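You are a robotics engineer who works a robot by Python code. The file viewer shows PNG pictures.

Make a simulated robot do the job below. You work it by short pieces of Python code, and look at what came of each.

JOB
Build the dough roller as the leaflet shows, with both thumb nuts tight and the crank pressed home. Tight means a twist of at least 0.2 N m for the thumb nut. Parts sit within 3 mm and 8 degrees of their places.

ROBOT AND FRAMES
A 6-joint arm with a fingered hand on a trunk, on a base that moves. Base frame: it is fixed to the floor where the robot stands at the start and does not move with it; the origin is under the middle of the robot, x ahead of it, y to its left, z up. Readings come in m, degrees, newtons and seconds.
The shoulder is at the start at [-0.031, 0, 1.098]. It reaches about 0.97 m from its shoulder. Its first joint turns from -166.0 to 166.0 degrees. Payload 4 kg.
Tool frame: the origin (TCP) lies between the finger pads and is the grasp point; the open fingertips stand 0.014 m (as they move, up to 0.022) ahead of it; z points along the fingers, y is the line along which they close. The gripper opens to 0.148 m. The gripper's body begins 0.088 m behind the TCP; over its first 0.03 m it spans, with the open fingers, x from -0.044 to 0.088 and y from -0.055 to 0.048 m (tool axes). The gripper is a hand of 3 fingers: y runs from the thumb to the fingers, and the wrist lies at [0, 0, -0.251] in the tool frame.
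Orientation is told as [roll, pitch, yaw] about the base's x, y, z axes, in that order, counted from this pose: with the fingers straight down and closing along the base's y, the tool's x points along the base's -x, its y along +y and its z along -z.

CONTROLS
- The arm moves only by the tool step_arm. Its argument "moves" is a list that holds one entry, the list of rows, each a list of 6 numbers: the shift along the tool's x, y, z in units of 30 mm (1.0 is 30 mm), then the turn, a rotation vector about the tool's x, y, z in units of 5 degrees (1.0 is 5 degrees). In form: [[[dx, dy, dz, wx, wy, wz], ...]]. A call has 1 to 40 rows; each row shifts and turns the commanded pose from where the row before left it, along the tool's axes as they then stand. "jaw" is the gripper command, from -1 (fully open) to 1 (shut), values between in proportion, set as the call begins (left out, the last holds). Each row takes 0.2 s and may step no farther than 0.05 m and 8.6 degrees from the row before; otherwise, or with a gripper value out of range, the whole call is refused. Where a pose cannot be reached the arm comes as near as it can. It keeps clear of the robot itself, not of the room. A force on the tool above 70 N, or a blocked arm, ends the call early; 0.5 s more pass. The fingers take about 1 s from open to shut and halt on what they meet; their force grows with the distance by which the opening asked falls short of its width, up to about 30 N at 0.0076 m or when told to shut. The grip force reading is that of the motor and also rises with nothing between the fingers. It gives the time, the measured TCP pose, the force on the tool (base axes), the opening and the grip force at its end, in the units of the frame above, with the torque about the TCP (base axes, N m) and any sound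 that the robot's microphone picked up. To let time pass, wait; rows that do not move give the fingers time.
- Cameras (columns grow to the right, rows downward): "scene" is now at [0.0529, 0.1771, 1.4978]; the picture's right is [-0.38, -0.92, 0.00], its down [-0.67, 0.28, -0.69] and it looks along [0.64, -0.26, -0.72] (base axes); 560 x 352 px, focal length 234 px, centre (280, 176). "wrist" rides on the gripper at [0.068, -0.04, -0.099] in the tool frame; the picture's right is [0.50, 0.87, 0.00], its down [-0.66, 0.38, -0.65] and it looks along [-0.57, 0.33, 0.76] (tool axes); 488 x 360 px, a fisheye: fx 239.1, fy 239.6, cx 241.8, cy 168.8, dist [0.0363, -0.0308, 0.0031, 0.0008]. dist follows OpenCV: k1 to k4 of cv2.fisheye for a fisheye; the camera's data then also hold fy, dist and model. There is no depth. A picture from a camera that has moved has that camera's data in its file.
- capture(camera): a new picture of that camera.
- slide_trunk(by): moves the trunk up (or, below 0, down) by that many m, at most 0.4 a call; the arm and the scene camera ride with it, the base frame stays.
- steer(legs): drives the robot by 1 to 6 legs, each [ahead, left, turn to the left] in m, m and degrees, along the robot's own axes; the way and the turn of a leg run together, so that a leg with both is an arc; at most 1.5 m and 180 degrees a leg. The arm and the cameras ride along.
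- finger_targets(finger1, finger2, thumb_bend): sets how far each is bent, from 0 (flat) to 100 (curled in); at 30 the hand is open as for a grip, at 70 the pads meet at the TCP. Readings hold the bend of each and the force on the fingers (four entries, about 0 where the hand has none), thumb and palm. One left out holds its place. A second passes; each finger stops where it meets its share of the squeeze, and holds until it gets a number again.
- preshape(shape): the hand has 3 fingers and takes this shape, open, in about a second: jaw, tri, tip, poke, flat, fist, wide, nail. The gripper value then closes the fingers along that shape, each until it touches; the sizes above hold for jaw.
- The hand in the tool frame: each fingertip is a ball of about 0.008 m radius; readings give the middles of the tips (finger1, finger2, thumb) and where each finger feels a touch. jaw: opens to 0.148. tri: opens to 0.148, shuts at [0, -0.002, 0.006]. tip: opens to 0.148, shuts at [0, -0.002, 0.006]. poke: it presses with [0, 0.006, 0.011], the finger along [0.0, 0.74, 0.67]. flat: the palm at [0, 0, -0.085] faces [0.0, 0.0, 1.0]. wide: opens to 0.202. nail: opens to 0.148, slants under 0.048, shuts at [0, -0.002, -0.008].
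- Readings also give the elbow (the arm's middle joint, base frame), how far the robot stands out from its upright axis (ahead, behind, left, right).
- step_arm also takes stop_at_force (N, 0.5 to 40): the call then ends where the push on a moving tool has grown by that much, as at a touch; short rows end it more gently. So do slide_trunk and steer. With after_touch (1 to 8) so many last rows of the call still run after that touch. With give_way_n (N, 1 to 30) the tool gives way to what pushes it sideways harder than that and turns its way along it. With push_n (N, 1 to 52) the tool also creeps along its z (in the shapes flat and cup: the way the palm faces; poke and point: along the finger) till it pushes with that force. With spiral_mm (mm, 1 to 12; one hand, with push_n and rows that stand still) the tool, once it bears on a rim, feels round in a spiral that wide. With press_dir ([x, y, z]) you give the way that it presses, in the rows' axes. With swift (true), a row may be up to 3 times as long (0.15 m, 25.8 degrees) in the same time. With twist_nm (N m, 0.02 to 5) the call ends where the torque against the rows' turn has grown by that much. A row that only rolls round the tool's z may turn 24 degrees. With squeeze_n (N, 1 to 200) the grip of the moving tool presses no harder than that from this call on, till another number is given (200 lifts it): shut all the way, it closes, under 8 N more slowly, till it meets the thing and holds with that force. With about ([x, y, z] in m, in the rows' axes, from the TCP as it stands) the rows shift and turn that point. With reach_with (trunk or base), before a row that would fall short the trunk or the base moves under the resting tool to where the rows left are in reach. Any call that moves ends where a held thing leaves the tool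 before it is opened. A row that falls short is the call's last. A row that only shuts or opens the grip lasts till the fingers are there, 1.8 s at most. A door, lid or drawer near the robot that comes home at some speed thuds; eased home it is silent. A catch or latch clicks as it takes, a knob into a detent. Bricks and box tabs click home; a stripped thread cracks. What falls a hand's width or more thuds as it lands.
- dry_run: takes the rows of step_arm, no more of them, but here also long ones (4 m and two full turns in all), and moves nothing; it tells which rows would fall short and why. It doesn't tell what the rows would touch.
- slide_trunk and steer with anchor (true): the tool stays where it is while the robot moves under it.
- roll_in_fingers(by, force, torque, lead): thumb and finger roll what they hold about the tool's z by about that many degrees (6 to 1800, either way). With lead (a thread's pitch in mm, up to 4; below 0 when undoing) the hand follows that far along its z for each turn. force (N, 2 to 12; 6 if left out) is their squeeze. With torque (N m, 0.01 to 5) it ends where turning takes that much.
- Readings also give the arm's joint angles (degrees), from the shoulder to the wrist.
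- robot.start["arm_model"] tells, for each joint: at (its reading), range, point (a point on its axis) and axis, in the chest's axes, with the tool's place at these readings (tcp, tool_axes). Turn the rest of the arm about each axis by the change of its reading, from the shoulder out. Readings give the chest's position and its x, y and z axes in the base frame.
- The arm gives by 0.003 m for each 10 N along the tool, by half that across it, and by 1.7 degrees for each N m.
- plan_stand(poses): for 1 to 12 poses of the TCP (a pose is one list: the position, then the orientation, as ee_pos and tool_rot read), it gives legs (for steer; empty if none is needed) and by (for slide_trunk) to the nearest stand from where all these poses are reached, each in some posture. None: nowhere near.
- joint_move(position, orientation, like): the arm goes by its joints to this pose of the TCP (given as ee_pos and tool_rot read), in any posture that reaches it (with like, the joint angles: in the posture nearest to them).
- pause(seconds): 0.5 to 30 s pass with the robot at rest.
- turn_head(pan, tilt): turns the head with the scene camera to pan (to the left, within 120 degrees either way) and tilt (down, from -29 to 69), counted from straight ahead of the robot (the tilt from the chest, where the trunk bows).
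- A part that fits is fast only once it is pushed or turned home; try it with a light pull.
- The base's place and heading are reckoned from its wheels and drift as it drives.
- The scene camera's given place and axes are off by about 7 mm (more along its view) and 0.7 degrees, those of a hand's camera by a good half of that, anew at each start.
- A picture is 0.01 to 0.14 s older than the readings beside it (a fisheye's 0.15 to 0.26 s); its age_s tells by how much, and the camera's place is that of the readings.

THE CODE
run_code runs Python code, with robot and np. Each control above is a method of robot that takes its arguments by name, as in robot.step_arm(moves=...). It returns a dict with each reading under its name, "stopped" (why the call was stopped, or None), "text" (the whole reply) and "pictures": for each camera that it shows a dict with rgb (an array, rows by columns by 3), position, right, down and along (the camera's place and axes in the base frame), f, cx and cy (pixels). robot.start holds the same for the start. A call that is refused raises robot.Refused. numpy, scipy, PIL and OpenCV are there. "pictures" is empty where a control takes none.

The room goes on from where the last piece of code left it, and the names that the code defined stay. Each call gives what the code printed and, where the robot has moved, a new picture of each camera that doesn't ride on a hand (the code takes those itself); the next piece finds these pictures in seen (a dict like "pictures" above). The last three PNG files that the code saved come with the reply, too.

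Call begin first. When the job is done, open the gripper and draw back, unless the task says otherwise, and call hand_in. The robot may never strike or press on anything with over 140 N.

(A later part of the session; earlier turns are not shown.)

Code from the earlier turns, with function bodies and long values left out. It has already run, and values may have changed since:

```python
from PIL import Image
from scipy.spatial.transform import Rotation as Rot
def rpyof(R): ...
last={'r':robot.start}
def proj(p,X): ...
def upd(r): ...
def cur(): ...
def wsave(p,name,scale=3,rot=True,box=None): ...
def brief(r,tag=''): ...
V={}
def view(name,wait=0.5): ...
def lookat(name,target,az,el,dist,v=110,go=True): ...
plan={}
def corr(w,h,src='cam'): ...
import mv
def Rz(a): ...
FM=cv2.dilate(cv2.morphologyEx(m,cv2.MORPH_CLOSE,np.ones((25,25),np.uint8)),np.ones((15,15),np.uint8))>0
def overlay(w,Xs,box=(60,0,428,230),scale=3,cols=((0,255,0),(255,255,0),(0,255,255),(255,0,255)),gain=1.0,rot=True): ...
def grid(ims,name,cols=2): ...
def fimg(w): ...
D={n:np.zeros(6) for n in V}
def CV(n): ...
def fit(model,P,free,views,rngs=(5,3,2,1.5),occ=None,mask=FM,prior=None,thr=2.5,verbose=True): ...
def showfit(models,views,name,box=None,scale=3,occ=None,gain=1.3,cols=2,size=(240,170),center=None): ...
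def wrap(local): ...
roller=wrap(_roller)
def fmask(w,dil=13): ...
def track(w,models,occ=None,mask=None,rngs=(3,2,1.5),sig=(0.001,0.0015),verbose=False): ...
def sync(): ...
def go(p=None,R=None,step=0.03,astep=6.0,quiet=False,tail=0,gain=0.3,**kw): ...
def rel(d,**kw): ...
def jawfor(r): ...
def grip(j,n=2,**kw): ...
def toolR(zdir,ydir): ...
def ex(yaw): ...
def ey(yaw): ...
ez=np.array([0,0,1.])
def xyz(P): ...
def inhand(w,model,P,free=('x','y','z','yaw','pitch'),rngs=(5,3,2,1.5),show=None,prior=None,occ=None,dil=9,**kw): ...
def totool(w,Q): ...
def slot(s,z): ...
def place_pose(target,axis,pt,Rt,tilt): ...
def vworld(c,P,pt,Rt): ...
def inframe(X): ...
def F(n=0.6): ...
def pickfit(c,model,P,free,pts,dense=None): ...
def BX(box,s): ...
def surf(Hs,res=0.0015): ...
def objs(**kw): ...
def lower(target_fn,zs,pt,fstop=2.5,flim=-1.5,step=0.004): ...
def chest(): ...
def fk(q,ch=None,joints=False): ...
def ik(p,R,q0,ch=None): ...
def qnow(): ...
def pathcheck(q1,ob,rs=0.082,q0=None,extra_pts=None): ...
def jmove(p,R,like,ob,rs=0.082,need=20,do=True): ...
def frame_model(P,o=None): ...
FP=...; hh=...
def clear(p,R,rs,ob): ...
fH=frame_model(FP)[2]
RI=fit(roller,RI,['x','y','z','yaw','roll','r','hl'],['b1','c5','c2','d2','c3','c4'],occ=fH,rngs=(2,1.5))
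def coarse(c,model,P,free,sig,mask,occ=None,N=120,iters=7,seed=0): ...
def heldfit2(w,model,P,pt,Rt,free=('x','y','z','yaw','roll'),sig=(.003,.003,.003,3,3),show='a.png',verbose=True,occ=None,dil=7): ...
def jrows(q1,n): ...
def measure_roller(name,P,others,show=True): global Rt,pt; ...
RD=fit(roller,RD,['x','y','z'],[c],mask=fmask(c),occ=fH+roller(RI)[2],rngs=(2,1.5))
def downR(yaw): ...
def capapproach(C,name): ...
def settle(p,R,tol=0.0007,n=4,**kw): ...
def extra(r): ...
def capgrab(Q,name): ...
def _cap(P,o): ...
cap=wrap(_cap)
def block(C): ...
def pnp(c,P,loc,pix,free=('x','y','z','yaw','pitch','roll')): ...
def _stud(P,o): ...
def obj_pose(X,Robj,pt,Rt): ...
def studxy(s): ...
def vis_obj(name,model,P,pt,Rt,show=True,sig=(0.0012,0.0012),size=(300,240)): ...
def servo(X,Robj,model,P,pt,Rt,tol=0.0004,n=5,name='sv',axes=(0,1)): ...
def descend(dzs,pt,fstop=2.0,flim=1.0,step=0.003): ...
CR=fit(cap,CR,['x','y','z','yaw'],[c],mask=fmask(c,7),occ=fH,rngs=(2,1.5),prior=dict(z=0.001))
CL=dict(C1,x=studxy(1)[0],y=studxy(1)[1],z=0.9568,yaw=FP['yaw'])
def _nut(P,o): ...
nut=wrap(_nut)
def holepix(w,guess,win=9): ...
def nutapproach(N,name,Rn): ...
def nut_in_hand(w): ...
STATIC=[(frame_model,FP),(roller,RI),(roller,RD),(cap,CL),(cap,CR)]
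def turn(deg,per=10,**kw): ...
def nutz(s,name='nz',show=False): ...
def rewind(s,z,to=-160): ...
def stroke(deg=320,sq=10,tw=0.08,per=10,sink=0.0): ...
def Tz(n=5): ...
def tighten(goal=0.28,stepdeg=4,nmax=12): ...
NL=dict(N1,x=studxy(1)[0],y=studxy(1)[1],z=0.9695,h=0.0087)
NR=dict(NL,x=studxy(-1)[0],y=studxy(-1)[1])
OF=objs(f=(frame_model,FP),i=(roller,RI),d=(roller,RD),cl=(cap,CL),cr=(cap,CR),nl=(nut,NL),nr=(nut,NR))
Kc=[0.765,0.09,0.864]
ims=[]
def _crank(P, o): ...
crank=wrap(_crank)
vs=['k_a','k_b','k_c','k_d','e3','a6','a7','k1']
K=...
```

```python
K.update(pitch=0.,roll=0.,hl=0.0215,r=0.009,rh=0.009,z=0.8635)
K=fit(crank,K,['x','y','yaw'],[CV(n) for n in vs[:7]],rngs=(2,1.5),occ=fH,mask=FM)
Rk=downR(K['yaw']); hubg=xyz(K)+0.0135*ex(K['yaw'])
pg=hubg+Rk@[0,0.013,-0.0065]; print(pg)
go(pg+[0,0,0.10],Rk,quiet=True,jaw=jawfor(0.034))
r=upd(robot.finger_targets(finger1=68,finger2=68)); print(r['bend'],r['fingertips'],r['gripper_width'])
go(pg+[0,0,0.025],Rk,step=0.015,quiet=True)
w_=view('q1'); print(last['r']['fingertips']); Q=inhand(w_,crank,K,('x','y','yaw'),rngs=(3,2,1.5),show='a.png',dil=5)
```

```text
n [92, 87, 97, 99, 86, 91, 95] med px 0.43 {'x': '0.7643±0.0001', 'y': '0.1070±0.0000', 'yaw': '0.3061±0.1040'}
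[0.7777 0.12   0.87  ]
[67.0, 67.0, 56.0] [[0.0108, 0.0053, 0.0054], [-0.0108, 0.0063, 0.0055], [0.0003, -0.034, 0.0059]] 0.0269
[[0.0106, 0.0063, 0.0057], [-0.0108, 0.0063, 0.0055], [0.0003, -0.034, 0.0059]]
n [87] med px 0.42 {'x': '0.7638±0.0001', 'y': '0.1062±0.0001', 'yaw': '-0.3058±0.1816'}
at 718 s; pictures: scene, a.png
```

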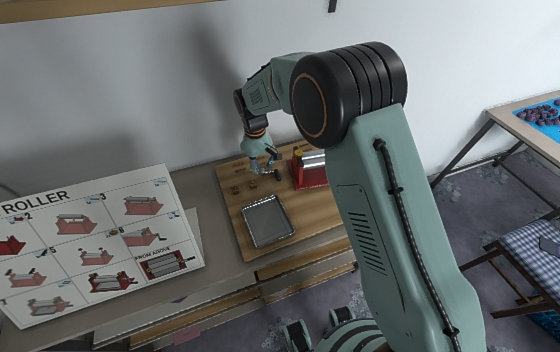

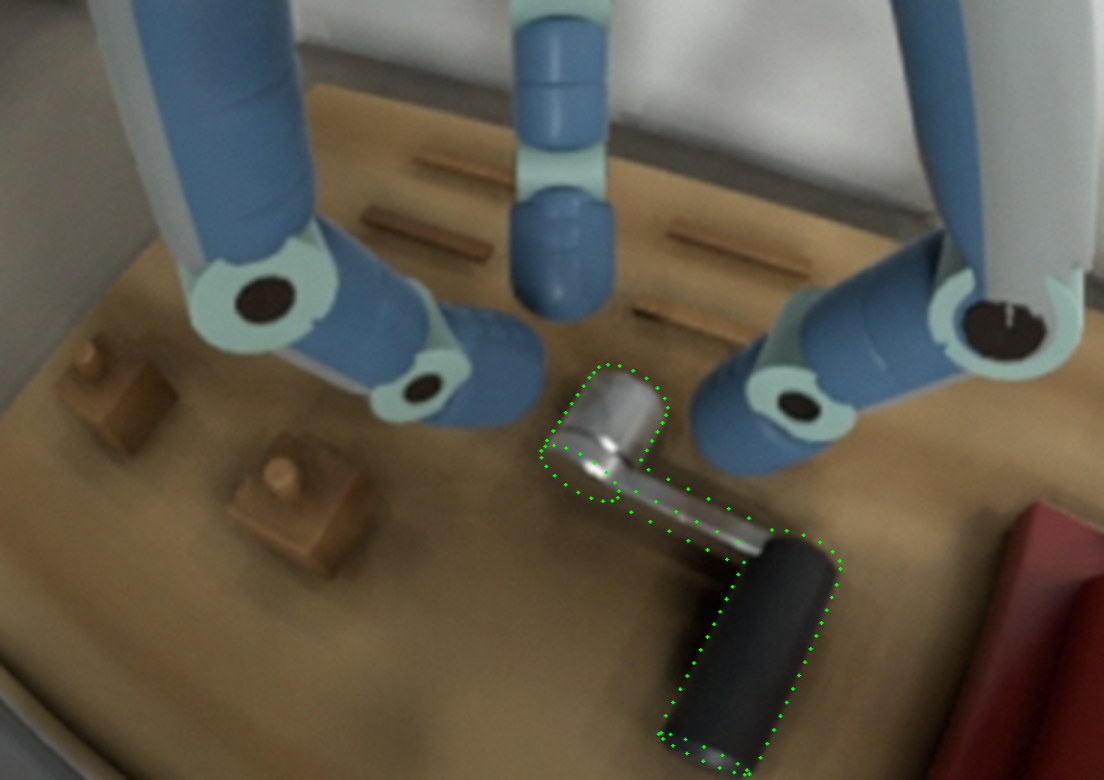

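```python
Kq=dict(K,x=(K['x']+Q['x'])/2,y=(K['y']+Q['y'])/2,yaw=0.1); Rk=downR(0.1)
pg=xyz(Kq)+0.0135*ex(0.1)+Rk@[0,0.0125,-0.0065]
go(pg+[0,0,0.012],Rk,step=0.006,quiet=True)
r=go(pg+[0,0,-0.003],Rk,step=0.002,stop_at_force=2); print(F(),last['r'].get('touch'))
w_=view('q2'); Q=inhand(w_,crank,Kq,('x','y','yaw'),rngs=(3,2,1.5),show='a.png',dil=5); print(totool(w_,Q))
```

```text
go err[0.4 0.6 1.4] t 721.2 pos [0.7779, 0.1197, 0.8684] rot [-0.1, 0.0, 0.0] F [0.0, 0.5, 0.6] T [-0.03, -0.01, 0.0] w 0.0259 gf 0.3 ff [0.0, 0.3, 0.0, 0.1, 0.1, 0.0] STOP:stopped in row 8: the force on the tool changed by as much as was asked; the commanded pose now lies on the row's line, as far along as the tool got {'stopped in row 8': "the force on the tool changed by as much as was asked; the commanded pose now lies on the row's line, as far along as the tool got"}
(array([-0.25,  0.15,  0.17]), array([ 0.04, -0.02, -0.01])) None
n [76] med px 0.23 {'x': '0.7646±0.0001', 'y': '0.1077±0.0001', 'yaw': '0.3143±0.1499'}
(array([ 0.0133, -0.0121,  0.0049]), array([[-1.    ,  0.0055,  0.0017],
       [ 0.0055,  1.    , -0.0017],
       [-0.0018, -0.0017, -1.    ]]))
at 722 s; pictures: scene, a.png
```

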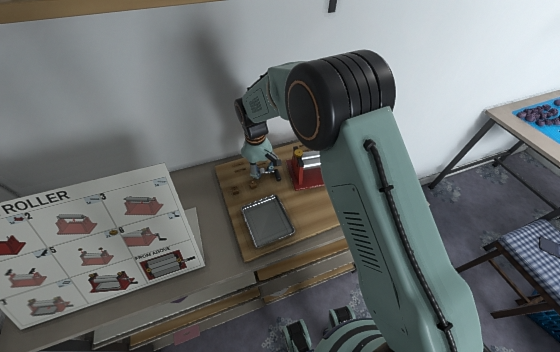

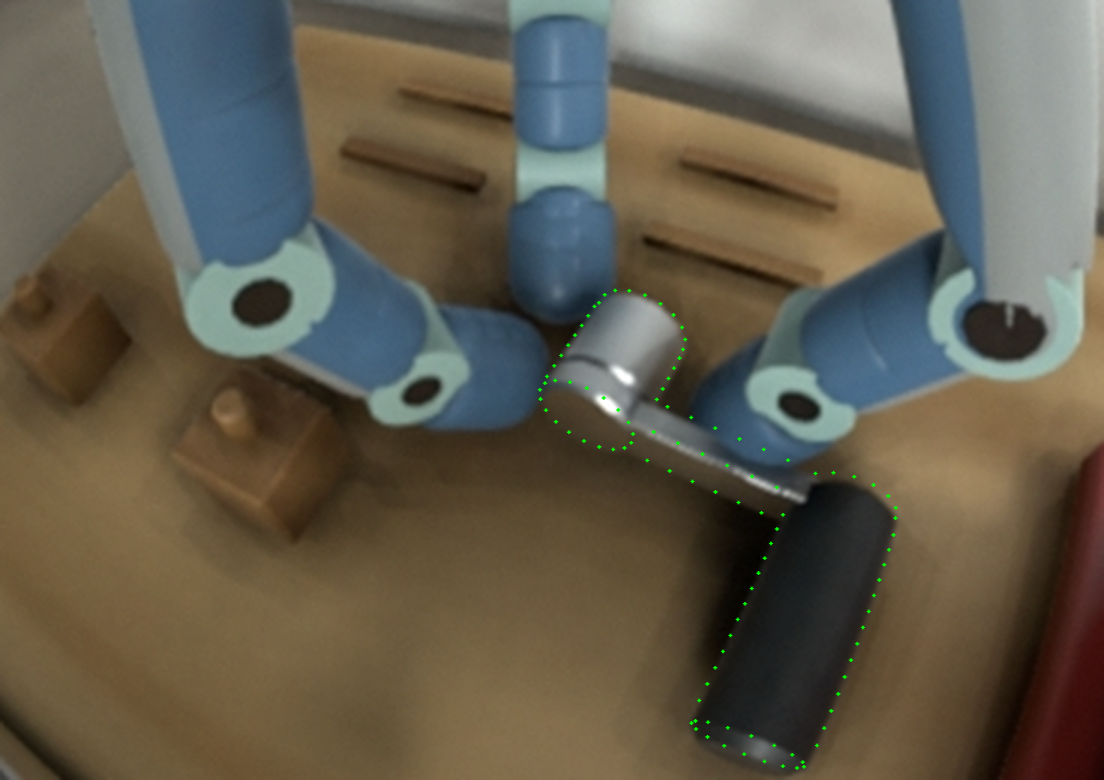

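```python
sync(); rel([0,-0.001,0.0006],quiet=True,gain=0)
r=grip(1.0,n=8,squeeze_n=12); r=upd(robot.pause(seconds=1)); print(r['mean force'],r.get('touch'),r['finger forces'],r['fingertips'])
rel([0,0,0.01],step=0.003,tail=3); print(F(1.5))
w_=view('q3'); ptk,Rtk=totool(w_,dict(Q,z=Q['z']+0.0105))
Q,ptk,Rtk=heldfit2(w_,crank,K,ptk,Rtk,free=('x','y','z','yaw','pitch','roll'),sig=(.002,.002,.002,4,4,4),dil=5); print(ptk,Rtk,last['r'].get('touch'))
```

```text
grip t 724.6 pos [0.7786, 0.1181, 0.871] rot [-0.2, 0.0, 0.0] F [1.4, -0.8, 0.6] T [0.0, 0.0, -0.01] w 0.0163 gf 11.6 ff [0.0, 0.1, 0.0, 0.0, 11.0, 0.0]  
   tips [[0.0072, 0.003, 0.0064], [-0.0047, 0.0031, 0.0063], [-0.0004, -0.0263, 0.0057]]
[0.17, -0.84, 0.76] [None, None, [0.0, -0.0216, 0.0074]] [0.1, 0.0, 0.0, 0.0, 10.9, 0.0] [[0.0072, 0.003, 0.0064], [-0.0047, 0.0031, 0.0063], [-0.0004, -0.0263, 0.0057]]
go err[ 0.  -1.2  2.6] t 727.1 pos [0.7779, 0.1176, 0.8816] rot [-0.1, 0.0, 0.0] F [0.5, 0.1, -1.1] T [0.0, -0.02, -0.04] w 0.0159 gf 11.4 ff [0.0, 0.0, 0.0, 0.0, 10.2, 0.0]  
(array([-0.08, -0.22, -0.79]), array([ 0.03, -0.01, -0.01]))
n [79] med px 0.27 {'x': '0.7647±0.0003', 'y': '0.1051±0.0001', 'z': '0.8731±0.0005', 'yaw': '0.6130±0.2726', 'pitch': '-8.9811±0.5595', 'roll': '4.8819±0.8059'}
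[ 0.0132 -0.0124  0.0085] [[-0.9875  0.0294  0.1546]
 [ 0.0158  0.996  -0.0885]
 [-0.1566 -0.0849 -0.984 ]] [None, None, [0.0001, -0.0208, 0.0074]]
at 729 s; pictures: scene, a.png
```

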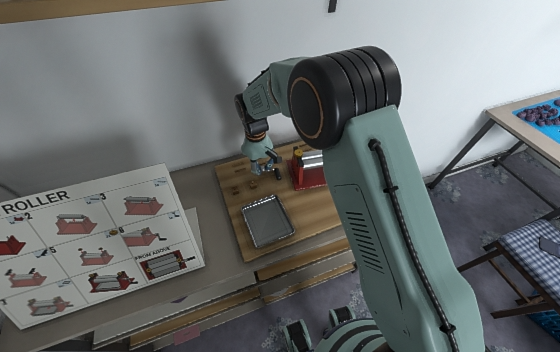

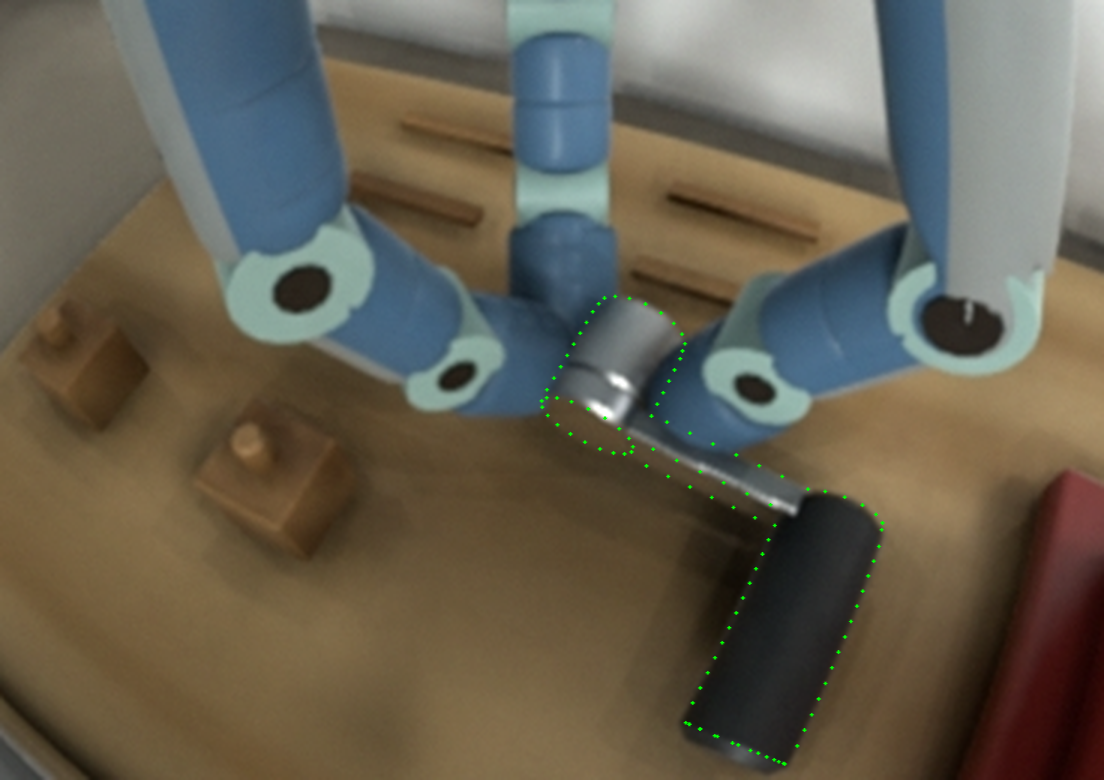

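```python
r=grip(1.0,n=5,squeeze_n=20)
for i in range(2):
    rel([0,0,0.008],step=0.003,tail=3,quiet=True); print(F(1.5))
    w_=view('q4')
    Q,ptk,Rtk=heldfit2(w_,crank,K,ptk,Rtk,free=('x','y','z','yaw','pitch','roll'),sig=(.002,.002,.002,4,5,5),dil=5); print(ptk,Rtk[:,0],Rtk[:,1],last['r'].get('touch'),last['r']['fingertips'])
```

```text
grip t 730.2 pos [0.7779, 0.1175, 0.8816] rot [-0.1, 0.0, 0.0] F [0.3, 0.4, -0.4] T [0.0, 0.01, -0.02] w 0.0167 gf 20.1 ff [0.0, 0.1, 0.0, 0.0, 17.1, 0.1]  
   tips [[0.0048, 0.0017, 0.0062], [-0.0053, 0.0012, 0.0066], [0.0, -0.0247, 0.0055]]
(array([-0.05, -0.26, -0.41]), array([ 0.02, -0.02,  0.03]))
n [68] med px 0.15 {'x': '0.7662±0.0003', 'y': '0.1070±0.0001', 'z': '0.8792±0.0005', 'yaw': '-0.4604±0.3716', 'pitch': '0.0025±0.5747', 'roll': '-1.6577±0.7686'}
[ 0.0126 -0.0124  0.0094] [-0.9877  0.0123 -0.156 ] [ 0.0213  0.9982 -0.0561] [None, None, [0.0001, -0.0212, 0.0064]] [[0.0048, 0.0017, 0.0062], [-0.0053, 0.0012, 0.0066], [0.0, -0.0247, 0.0055]]
(array([ 0.  , -0.22, -0.54]), array([ 0.02, -0.02, -0.04]))
n [76] med px 0.17 {'x': '0.7658±0.0003', 'y': '0.1049±0.0001', 'z': '0.8871±0.0005', 'yaw': '0.1822±0.3392', 'pitch': '-0.2195±0.5219', 'roll': '-0.0982±0.7524'}
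[ 0.0128 -0.0122  0.009 ] [-0.987   0.0157 -0.1598] [ 0.0247  0.9982 -0.0543] [None, None, [-0.0003, -0.0206, 0.0057]] [[0.0048, 0.0017, 0.0062], [-0.0053, 0.0012, 0.0066], [0.0, -0.0247, 0.0055]]
at 737 s; pictures: scene, a.png
```

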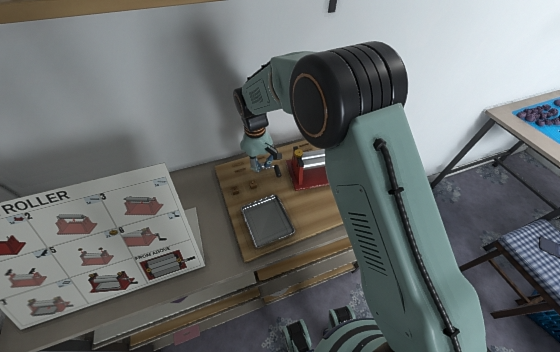

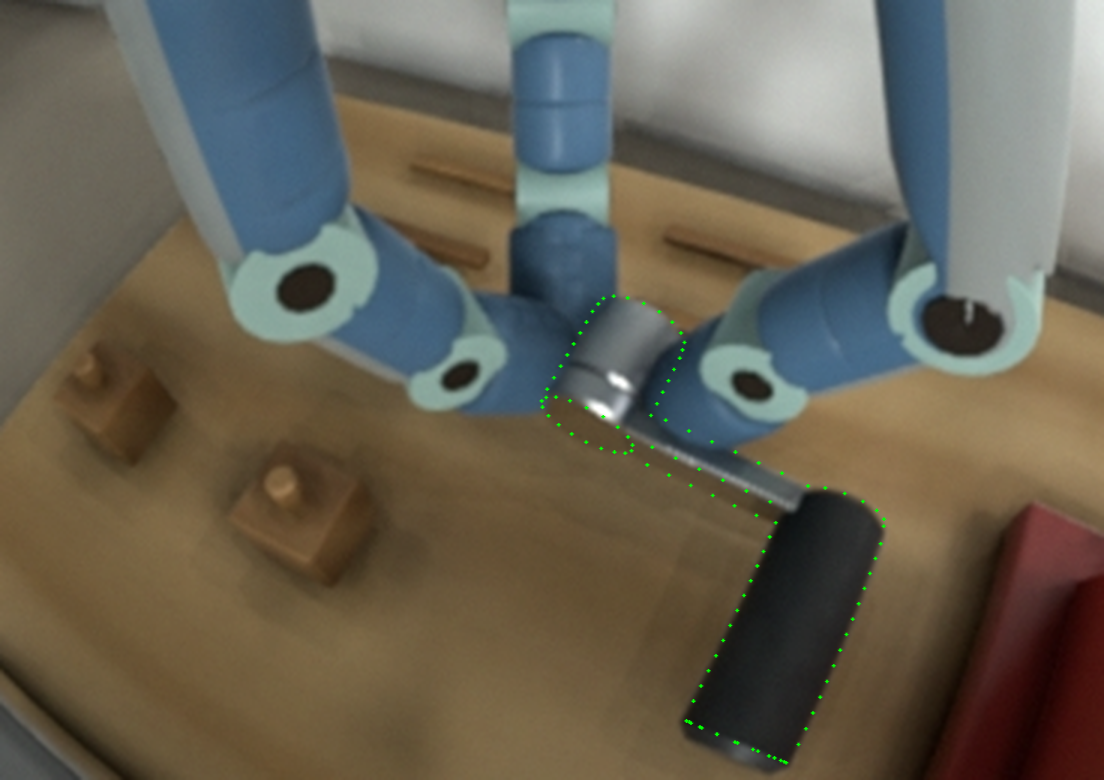

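```python
ea,eb_=ex(FP['yaw']),ey(FP['yaw'])
def crankR(axis,lean,roll=0):
    """tool orientation for a pinch on a level hub whose mouth points along axis; wrist leaning back by lean; roll about the hub axis"""
    a=np.array(axis,float); z=-ez*np.cos(np.radians(lean))+a*np.sin(np.radians(lean)); y=np.cross(ez,a)
    return Rot.from_rotvec(a*np.radians(roll)).as_matrix()@toolR(z,y)
for lean in (25,32):
  for roll in (0,15,30):
    R=crankR(eb_,lean,roll); pin=slot(-1,0.925)-0.1085*eb_; p=pin-R@[0,-0.012,0.006]
    print(lean,roll,'arm dir',(-R[:,1]).round(2),ik(p,R,[30,25,0,90,20,60,160]),ik(p,R,[30,25,0,90,-150,-60,-20]),clear(p,R,[0.006,0.006,0.025],OF))
for yw in (0,30,60,87):
    R=crankR(ex(yw),28); p=np.array([0.61,-0.10,0.87]); print(yw,ik(p,R,[15,20,0,120,0,40,-90-yw]),ik(p,R,[15,20,0,120,0,40,270-yw]))
```

```text
25 0 arm dir [ 1.   -0.05  0.  ] (array([ 31.9,  35.3,   0. ,  86.3,  28.8,  66.9, 135.4]), 0.0) (array([  31.9,   35.3,    0. ,   86.2, -151.2,  -66.9,  -44.6]), 0.0) {'f': (5.9, 24), 'i': (15.2, 44), 'd': (0.5, 44), 'cl': (154.2, 19), 'cr': (1.6, 23), 'nl': (153.4, 19), 'nr': (21.4, 38), 'board': 58.1, 'wall': 162.7}
25 15 arm dir [ 0.96 -0.05 -0.26] (array([ 29.2,  43.3,   0. ,  70.8,  20.1,  83.5, 149.5]), 0.0) (array([  29.2,   43.3,    0. ,   70.8, -159.9,  -83.5,  -30.5]), 0.0) {'f': (6.6, 26), 'i': (15.4, 43), 'd': (0.4, 44), 'cl': (155.1, 19), 'cr': (3.8, 24), 'nl': (150.3, 19), 'nr': (13.0, 22), 'board': 57.1, 'wall': 120.6}
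25 30 arm dir [ 0.86 -0.04 -0.5 ] (array([ 26.9,  54.4,   0. ,  51.5,  15.4, 102.9, 160.1]), 0.0) (array([  27.1,   54.5,    0. ,   51.5, -164. , -103. ,  -19.9]), 2.62) {'f': (7.1, 27), 'i': (15.8, 43), 'd': (0.2, 44), 'cl': (155.6, 19), 'cr': (3.9, 24), 'nl': (148.1, 19), 'nr': (3.7, 22), 'board': 53.7, 'wall': 63.5}
32 0 arm dir [ 1.   -0.05 -0.  ] (array([ 34.2,  38.6,   0. ,  83. ,  33.4,  72.9, 131.9]), 0.0) (array([  34.2,   38.6,    0. ,   83. , -146.6,  -72.9,  -48.1]), 0.0) {'f': (8.7, 26), 'i': (15.2, 44), 'd': (0.5, 44), 'cl': (161.4, 21), 'cr': (6.0, 23), 'nl': (160.3, 21), 'nr': (23.8, 24), 'board': 57.5, 'wall': 163.3}
32 15 arm dir [ 0.96 -0.05 -0.26] (array([ 31.5,  46.1,   0. ,  68.2,  25.3,  87.8, 147. ]), 0.0) (array([  31.5,   46.1,    0. ,   68.2, -154.7,  -87.8,  -33. ]), 0.0) {'f': (9.2, 27), 'i': (15.6, 44), 'd': (0.4, 44), 'cl': (162.0, 22), 'cr': (7.0, 24), 'nl': (157.5, 19), 'nr': (15.7, 22), 'board': 57.1, 'wall': 127.8}
32 30 arm dir [ 0.86 -0.04 -0.5 ] (array([ 29.2,  56.7,   0. ,  49.4,  21. , 105.9, 159.6]), 0.0) (array([  29.2,   56.7,    0. ,   49.4, -159. , -105.9,  -20.4]), 0.0) {'f': (9.0, 27), 'i': (16.4, 43), 'd': (0.2, 44), 'cl': (162.3, 22), 'cr': (7.2, 26), 'nl': (155.4, 19), 'nr': (7.3, 22), 'board': 53.7, 'wall': 74.3}
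0 (array([ 19.4,  16.8,   0. , 142.2, -39.4, -18.3, -67.7]), 0.0) (array([ 19.4,  16.8,   0. , 142.2, 140.6,  18.3, 112.2]), 0.0)
30 (array([  19. ,   17.2,    0. ,  128.6,   39.9,   19.9, -172. ]), 52.58) (array([ 27.9,  19.9,   0. , 135.5,  89.5,  27.3, 127.6]), 0.0)
60 (array([  15.3,   19.7,    0. ,  122.3,   17.3,   28. , -172. ]), 83.69) (array([ 30.5,  24.6,   0. , 124.6,  58.2,  39.2, 128.4]), 0.0)
87 (array([   9.1,   20.3,    0. ,  123.5,   -3. ,   25.7, -172. ]), 116.94) (array([ 28.8,  29. ,   0. , 114.1,  39.6,  50. , 122.5]), 0.0)
at 737 s; pictures: none, as the robot has not moved
```

```python
rel([0,0,0.10],step=0.015,quiet=True)
go([0.60,0.06,0.99],step=0.02,quiet=True)
go([0.595,-0.10,0.99],step=0.02,quiet=True)
turn(150-qnow()[6],per=8)
w_=view('q5'); Q,ptk,Rtk=heldfit2(w_,crank,K,ptk,Rtk,free=('x','y','z','yaw','pitch','roll'),sig=(.001,.001,.001,3,3,3),dil=5); print(ptk,Rtk[:,0],Rtk[:,1])
Kd=np.array([0.597,-0.185,0.8635]); p,R=obj_pose(Kd+[0,0,0.02],Rz(92),ptk,Rtk); print(ik(p,R,qnow()),clear(p-[0,0,0.02],R,[0.006,0.006,0.025],OF))
```

```text
turn t 750.3 pos [0.594, -0.0986, 0.9896] rot [0.2, -0.2, 102.5] F [0.0, -0.1, -1.1] T [0.01, 0.05, -0.01] w 0.0168 gf 20.1 ff [0.1, 0.0, 0.0, 0.1, 16.3, 0.0]  
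   q6 149.9 [None, None, [0.0004, -0.0199, 0.0059]]
n [74] med px 0.30 {'x': '0.6081±0.0001', 'y': '-0.1078±0.0003', 'z': '0.9790±0.0005', 'yaw': '-0.9908±0.3522', 'pitch': '-0.9350±0.7380', 'roll': '0.4601±0.6572'}
[ 0.0123 -0.0119  0.0105] [-0.9865  0.0017 -0.1638] [ 0.0078  0.9993 -0.0365]
(array([ 20.1,  16.4,   0. , 126. , -12.1,  24.2, 169.3]), 0.0) {'f': (37.6, 34), 'i': (82.7, 34), 'd': (50.8, 34), 'cl': (138.9, 45), 'cr': (48.3, 33), 'nl': (155.3, 45), 'nr': (79.0, 33), 'board': 0.1, 'wall': 276.1}
at 751 s; pictures: scene, a.png
```

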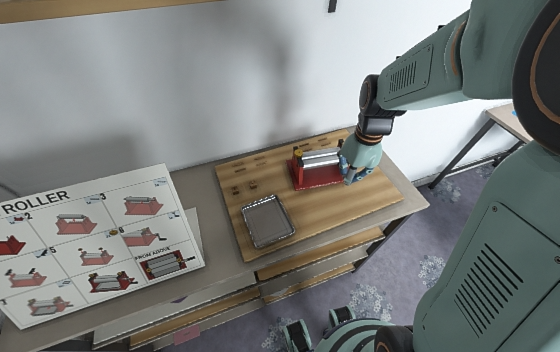

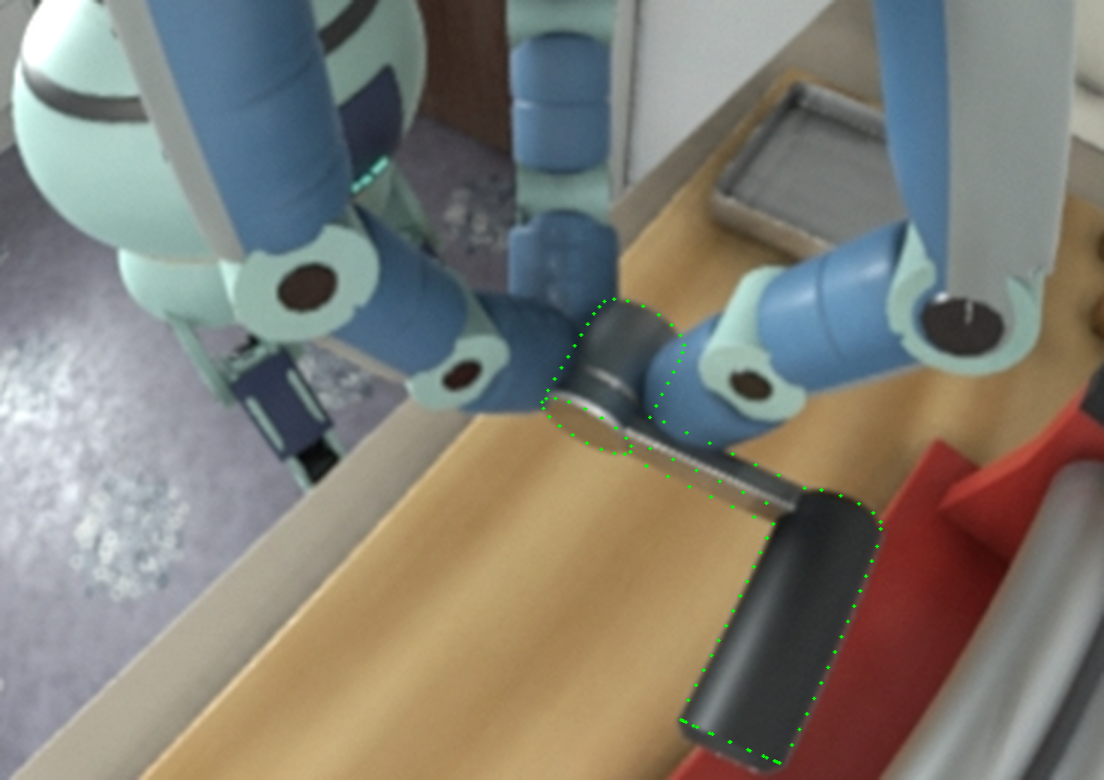

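```python
w=view('k9'); Q,pt_,Rt_=heldfit2(w,crank,K,ptk,Rtk,free=('x','y','z','yaw','pitch','roll'),sig=(.002,.002,.002,3,3,3))
print(pt_,Rt_, ptk)
for yw in (105,110,100):
    p,R=obj_pose(Kd+[0,0,0.02],Rz(yw),pt_,Rt_); print(yw,p,rpyof(R),ik(p,R,qnow()),clear(p,R,0.017,OF))
print(cur(),qnow())
s=robot.capture(camera='scene')['pictures']['scene']; Image.fromarray(s['rgb']).resize((1680,1056),Image.LANCZOS).save('s.png')
```

```text
n [70] med px 0.28 {'x': '0.6081±0.0001', 'y': '-0.1079±0.0003', 'z': '0.9792±0.0005', 'yaw': '0.1224±0.3840', 'pitch': '0.1063±0.7517', 'roll': '-0.0130±0.6538'}
[ 0.0124 -0.0118  0.0103] [[-0.9865  0.0099  0.1637]
 [ 0.0035  0.9992 -0.0395]
 [-0.1639 -0.0383 -0.9857]] [ 0.0123 -0.0119  0.0105]
105 [ 0.5817 -0.1747  0.8912] [ -2.292    9.4202 104.4244] (array([ 21.7,  15.7,   0. , 127.7,  -8.4,  21.2, 151.8]), 0.0) {'f': (50.6, 34), 'i': (92.5, 34), 'd': (60.1, 34), 'cl': (150.6, 45), 'cr': (51.7, 34), 'nl': (165.1, 34), 'nr': (81.6, 34), 'board': 18.1, 'wall': 275.3}
110 [ 0.5809 -0.176   0.8912] [ -2.292    9.4202 109.4244] (array([ 22.4,  15.5,   0. , 128.2,  -6.2,  20.3, 144.2]), 0.0) {'f': (53.3, 34), 'i': (95.0, 34), 'd': (62.5, 34), 'cl': (150.6, 34), 'cr': (54.5, 34), 'nl': (164.7, 34), 'nr': (82.3, 49), 'board': 18.1, 'wall': 272.3}
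100 [ 0.5827 -0.1734  0.8912] [-2.292   9.4202 99.4244] (array([ 21. ,  15.9,   0. , 127.1, -10.1,  22.2, 158.9]), 0.0) {'f': (48.2, 34), 'i': (90.2, 34), 'd': (57.9, 34), 'cl': (147.6, 45), 'cr': (49.2, 34), 'nl': (162.7, 45), 'nr': (79.3, 34), 'board': 18.1, 'wall': 278.6}
(array([ 0.5939, -0.0985,  0.9896]), array([[ 0.2198, -0.9755, -0.0042],
       [-0.9755, -0.2199,  0.0026],
       [-0.0035,  0.0035, -1.    ]])) [ 15.5   5.6   0.  119.4   3.3  46.8 149.7]
at 751 s; pictures: scene, a.png, s.png
```

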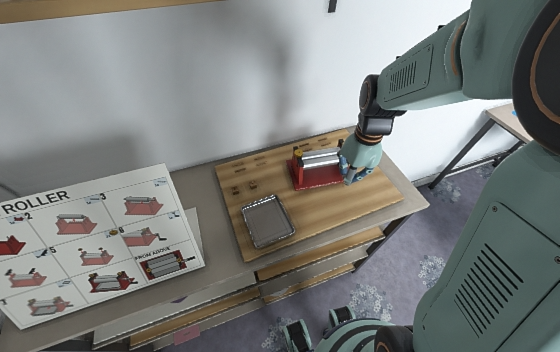

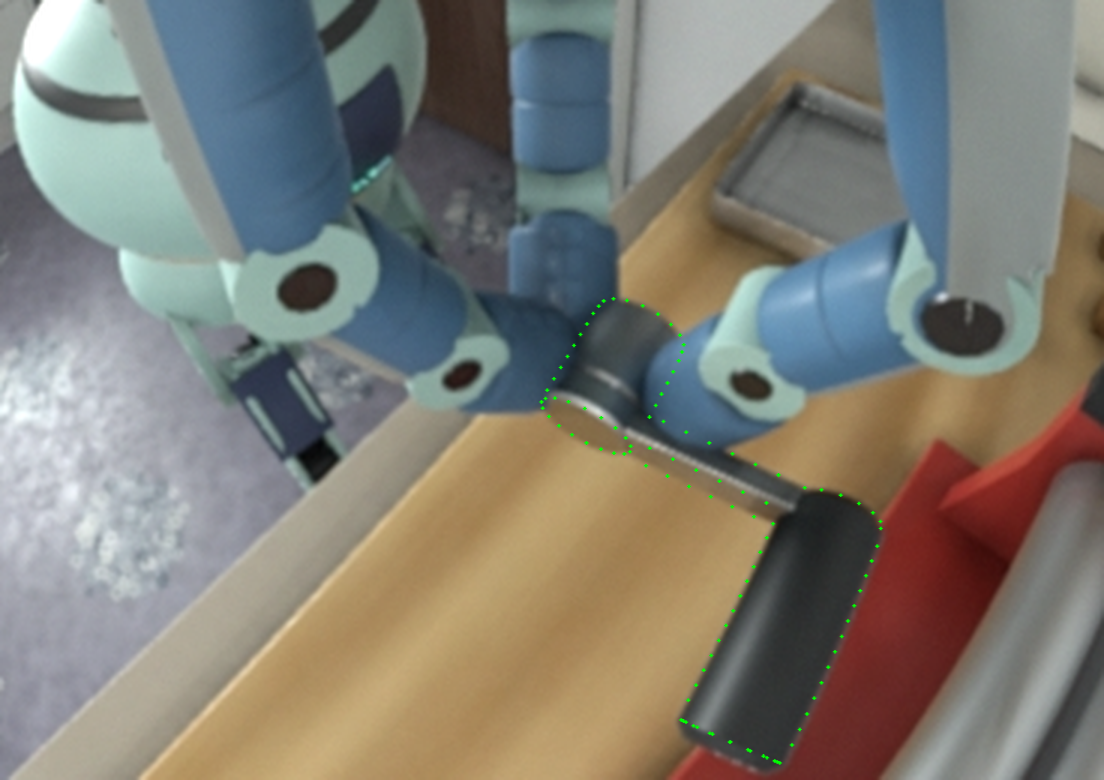

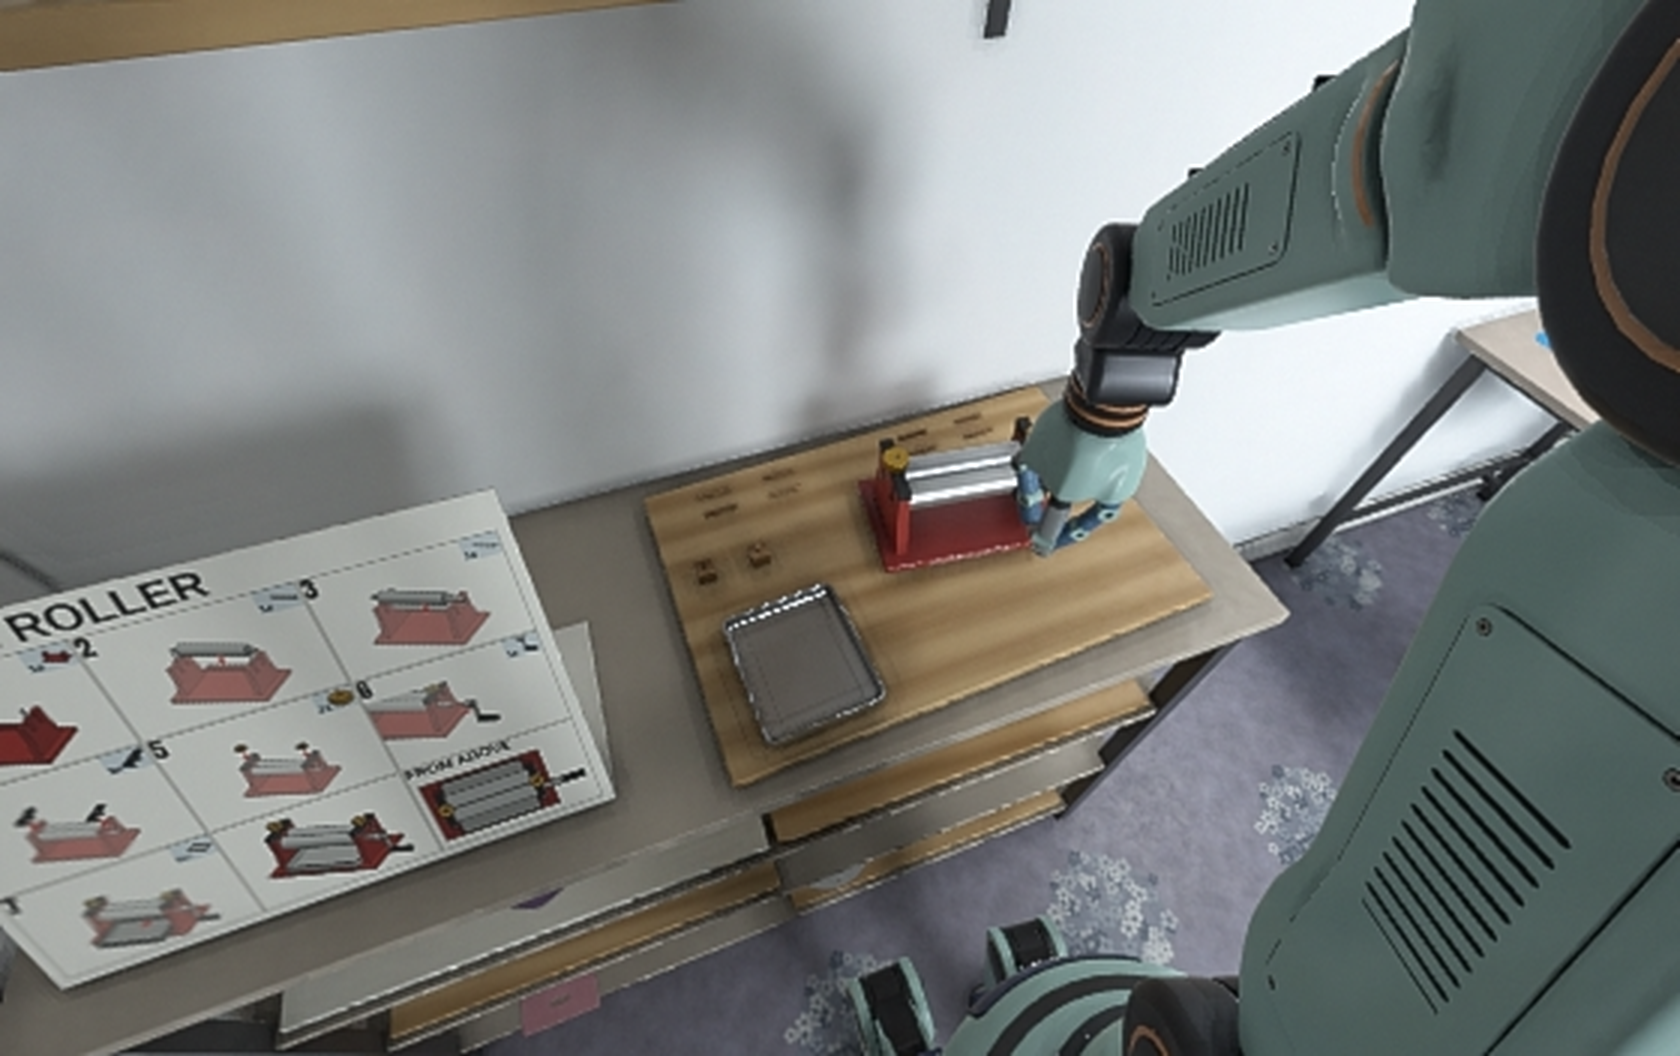

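```python
ptk,Rtk=pt_,Rt_
p,R=obj_pose(Kd+[0,0,0.015],Rz(105),ptk,Rtk)
go(p+[0,0,0.06],R,step=0.015,astep=3); settle(p,R,step=0.012)
w=view('k9'); Q,pt_,Rt_=heldfit2(w,crank,K,ptk,Rtk,free=('x','y','z','yaw','pitch','roll'),sig=(.002,.002,.002,3,3,3)); print(pt_,Rt_)
print(Tz(3))
```

```text
go err[ 1.7 -1.1  1.1] t 753.1 pos [0.5834, -0.1758, 0.9473] rot [-2.4, 9.6, 104.2] F [1.2, -0.2, 0.3] T [0.01, 0.0, 0.0] w 0.0168 gf 20.6 ff [0.0, 0.0, 0.0, 0.0, 16.3, 0.1]  
settle err [-0.2  0.5 -0.1] [-2.4, 9.3, 104.3] [-0.4, -0.5, -0.6]
n [71] med px 0.16 {'x': '0.5969±0.0001', 'y': '-0.1845±0.0002', 'z': '0.8781±0.0006', 'yaw': '-0.0424±0.2412', 'pitch': '-1.0662±0.7967', 'roll': '0.4585±0.5664'}
[ 0.0123 -0.0119  0.0106] [[-0.986   0.006   0.1667]
 [ 0.0028  0.9998 -0.0194]
 [-0.1668 -0.0187 -0.9858]]
(array([0.0167, 0.0233, 0.0133]), array([ 0.19,  0.08, -0.45]))
at 758 s; pictures: scene, a.png
```

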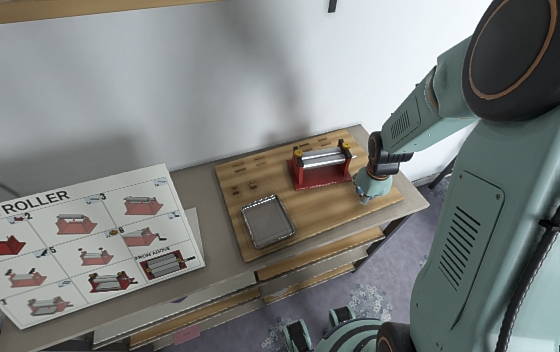

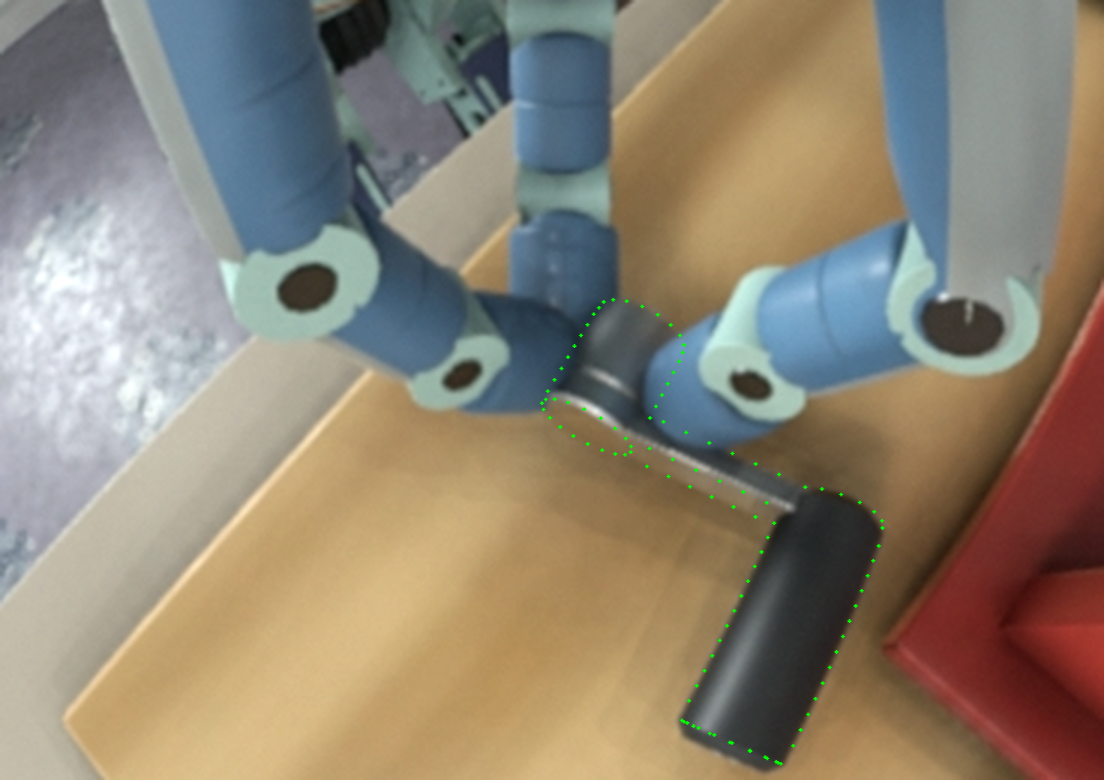

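```python
descend([0.009,0.003,0.002,0.0015,0.0015],ptk,fstop=2.0,flim=0.7)
print(cur()[0]+cur()[1]@ptk)
```

```text
[-0.1316 -0.111   0.8679] [ 0.03 -0.29 -0.98] [-0.03  0.   -0.05] 0.0168 [None, None, [-0.0009, -0.0197, 0.0059]]
[-0.1304 -0.1105  0.867 ] [-0.11  0.11 -0.21] [ 0.01 -0.01 -0.03] 0.0168 [None, None, [-0.0001, -0.0202, 0.0057]]
[-0.1312 -0.1122  0.8635] [-0.01  0.43 -0.48] [ 0.01  0.09 -0.01] 0.0168 [None, None, [-0.0007, -0.0208, 0.0066]]
[-0.1318 -0.1106  0.8635] [-0.01 -0.45  0.5 ] [0.01 0.03 0.01] 0.0168 [None, None, [-0.0009, -0.0194, 0.0054]]
go err[-0.4 -0.2  2.2] t 764.3 pos [0.5814, -0.1749, 0.8712] rot [-2.5, 9.3, 104.3] F [0.0, 0.7, 0.2] T [0.02, 0.0, -0.01] w 0.0169 gf 20.1 ff [0.0, 0.0, 0.0, 0.1, 17.1, 0.0] STOP:stopped in row 1: the force on the tool changed by as much as was asked; the commanded pose now lies on the row's line, as far along as the tool got {'stopped in row 1': "the force on the tool changed by as much as was asked; the commanded pose now lies on the row's line, as far along as the tool got"}
[-0.1318 -0.111   0.8635] [0.11 0.14 1.07] [0.01 0.02 0.02] 0.0169 [None, None, [0.0006, -0.0204, 0.0055]]
[ 0.5967 -0.1852  0.8635]
at 765 s; pictures: scene
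```

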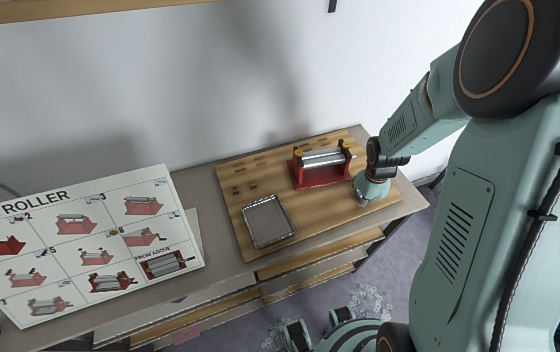

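```python
print(last['r'].get('finger bends'), [k for k in last['r'].keys()])
r=upd(robot.finger_targets(thumb_bend=55)); brief(r); print(r['fingertips'])
p_,R_=cur()
rel(R_[:,1]*0.004+[0,0,0.002],step=0.004); rel([0,0,0.04],step=0.015)
w=view('k10'); wsave(w,'a.png',2)
```

```text
None ['stopped', 'text', 'clock', 'ee_pos', 'tool_rot', 'force', 'mean force', 'ft_torque', 'gripper_width', 'gripper_force', 'shape', 'bend', 'finger forces', 'fingertips', 'touch', 'joint angles', 'elbow', 'trunk travel left (down, up)', 'robot x, y, heading', 'stands out', 'chest position', 'chest axes', 'head pan, tilt', 'pictures']
 t 766.2 pos [0.582, -0.1746, 0.8724] rot [-2.7, 9.3, 104.2] F [2.4, 0.5, 2.3] T [0.02, -0.12, -0.02] w 0.0151 gf 3.9 ff [0.0, 0.0, 0.0, 0.0, 7.2, 0.0]  
[[0.0052, -0.0081, 0.0027], [-0.0053, -0.0074, 0.0033], [-0.0002, -0.0376, 0.0092]]
go err[0.1 0.  0.3] t 767.1 pos [0.5776, -0.1759, 0.8733] rot [-2.6, 9.3, 104.2] F [0.6, -0.5, 0.6] T [0.03, -0.04, 0.02] w 0.0133 gf 3.3 ff [0.1, 0.0, 0.1, 0.0, 6.1, 0.0]  
go err[ 0.2 -1.  -0.4] t 768.3 pos [0.5778, -0.1769, 0.9127] rot [-2.6, 9.3, 104.2] F [-0.9, 0.1, 0.4] T [0.01, 0.01, 0.01] w 0.0139 gf 0.1 ff [0.0, 0.1, 0.1, 0.0, 0.1, 0.0]
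at 769 s; pictures: scene, a.png
```

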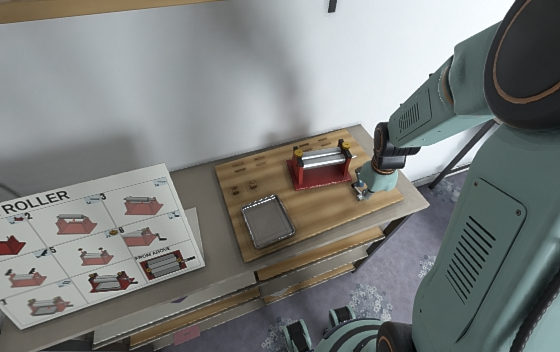

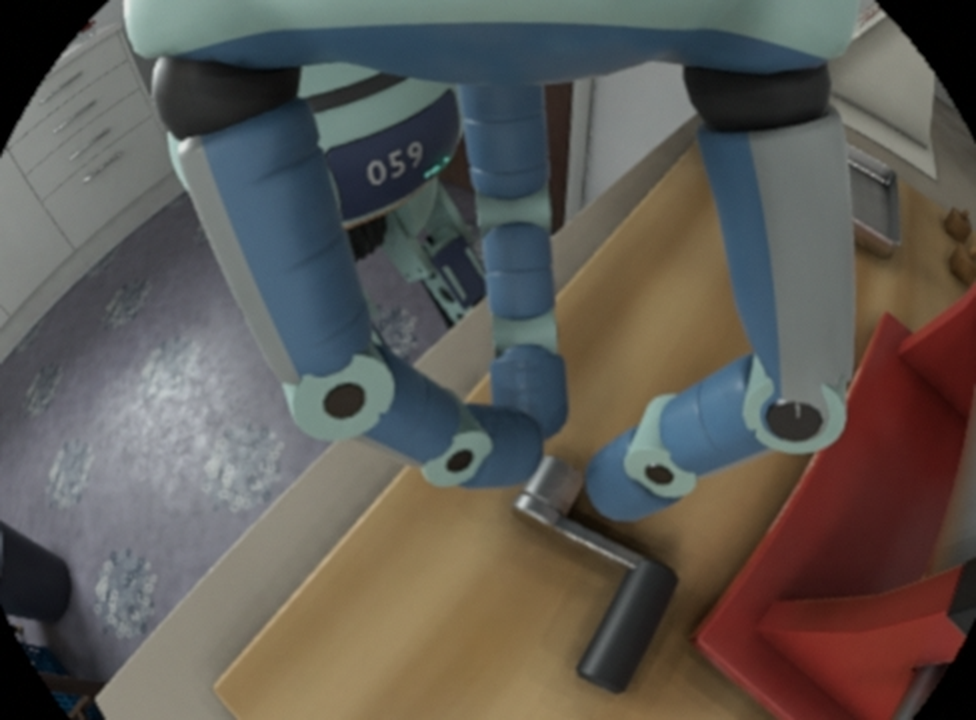

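```python
w=V['k10']; fimg(w); c=corr(w,hh,'tool')
K2=dict(K); K2.update(x=0.607,y=-0.182,z=0.8635,yaw=105.)
K2=coarse(c,crank,K2,['x','y','yaw'],(.006,.006,6),fmask(w,5))
K2=inhand(w,crank,K2,('x','y','yaw'),show='a.png',dil=5)
print(K2)
c2=track(w,STATIC,occ=crank(K2)[2],sig=(0.0012,0.0012),rngs=(3,2,1.5))
grip(jawfor(0.034),5)
```

```text
n [88] med px 0.23 {'x': '0.5973±0.0001', 'y': '-0.1818±0.0001', 'yaw': '103.0130±0.2016'}
{'x': np.float64(0.5973373449634681), 'y': np.float64(-0.18180088277291734), 'z': 0.8635, 'yaw': np.float64(103.01296863370032), 'roll': 0.0, 'pitch': 0.0, 'r': 0.009, 'hl': 0.0215, 'a': np.float64(0.045097413119194525), 'rh': 0.009, 'gl': np.float64(0.036591301065509126), 'ta': np.float64(0.005227631766720564), 'aw': np.float64(0.005037985346122829), 'hx': np.float64(0.005166812626468596)}
grip t 770.4 pos [0.5779, -0.177, 0.9125] rot [-2.6, 9.3, 104.2] F [0.8, 0.7, 0.1] T [0.0, 0.0, -0.02] w 0.0509 gf 0.1 ff [0.0, 0.0, 0.0, 0.0, 0.0, 0.0]  
   tips [[0.0288, 0.017, 0.0057], [-0.03, 0.0168, 0.0065], [-0.0004, -0.0346, 0.0061]]
at 770 s; pictures: scene, a.png
```

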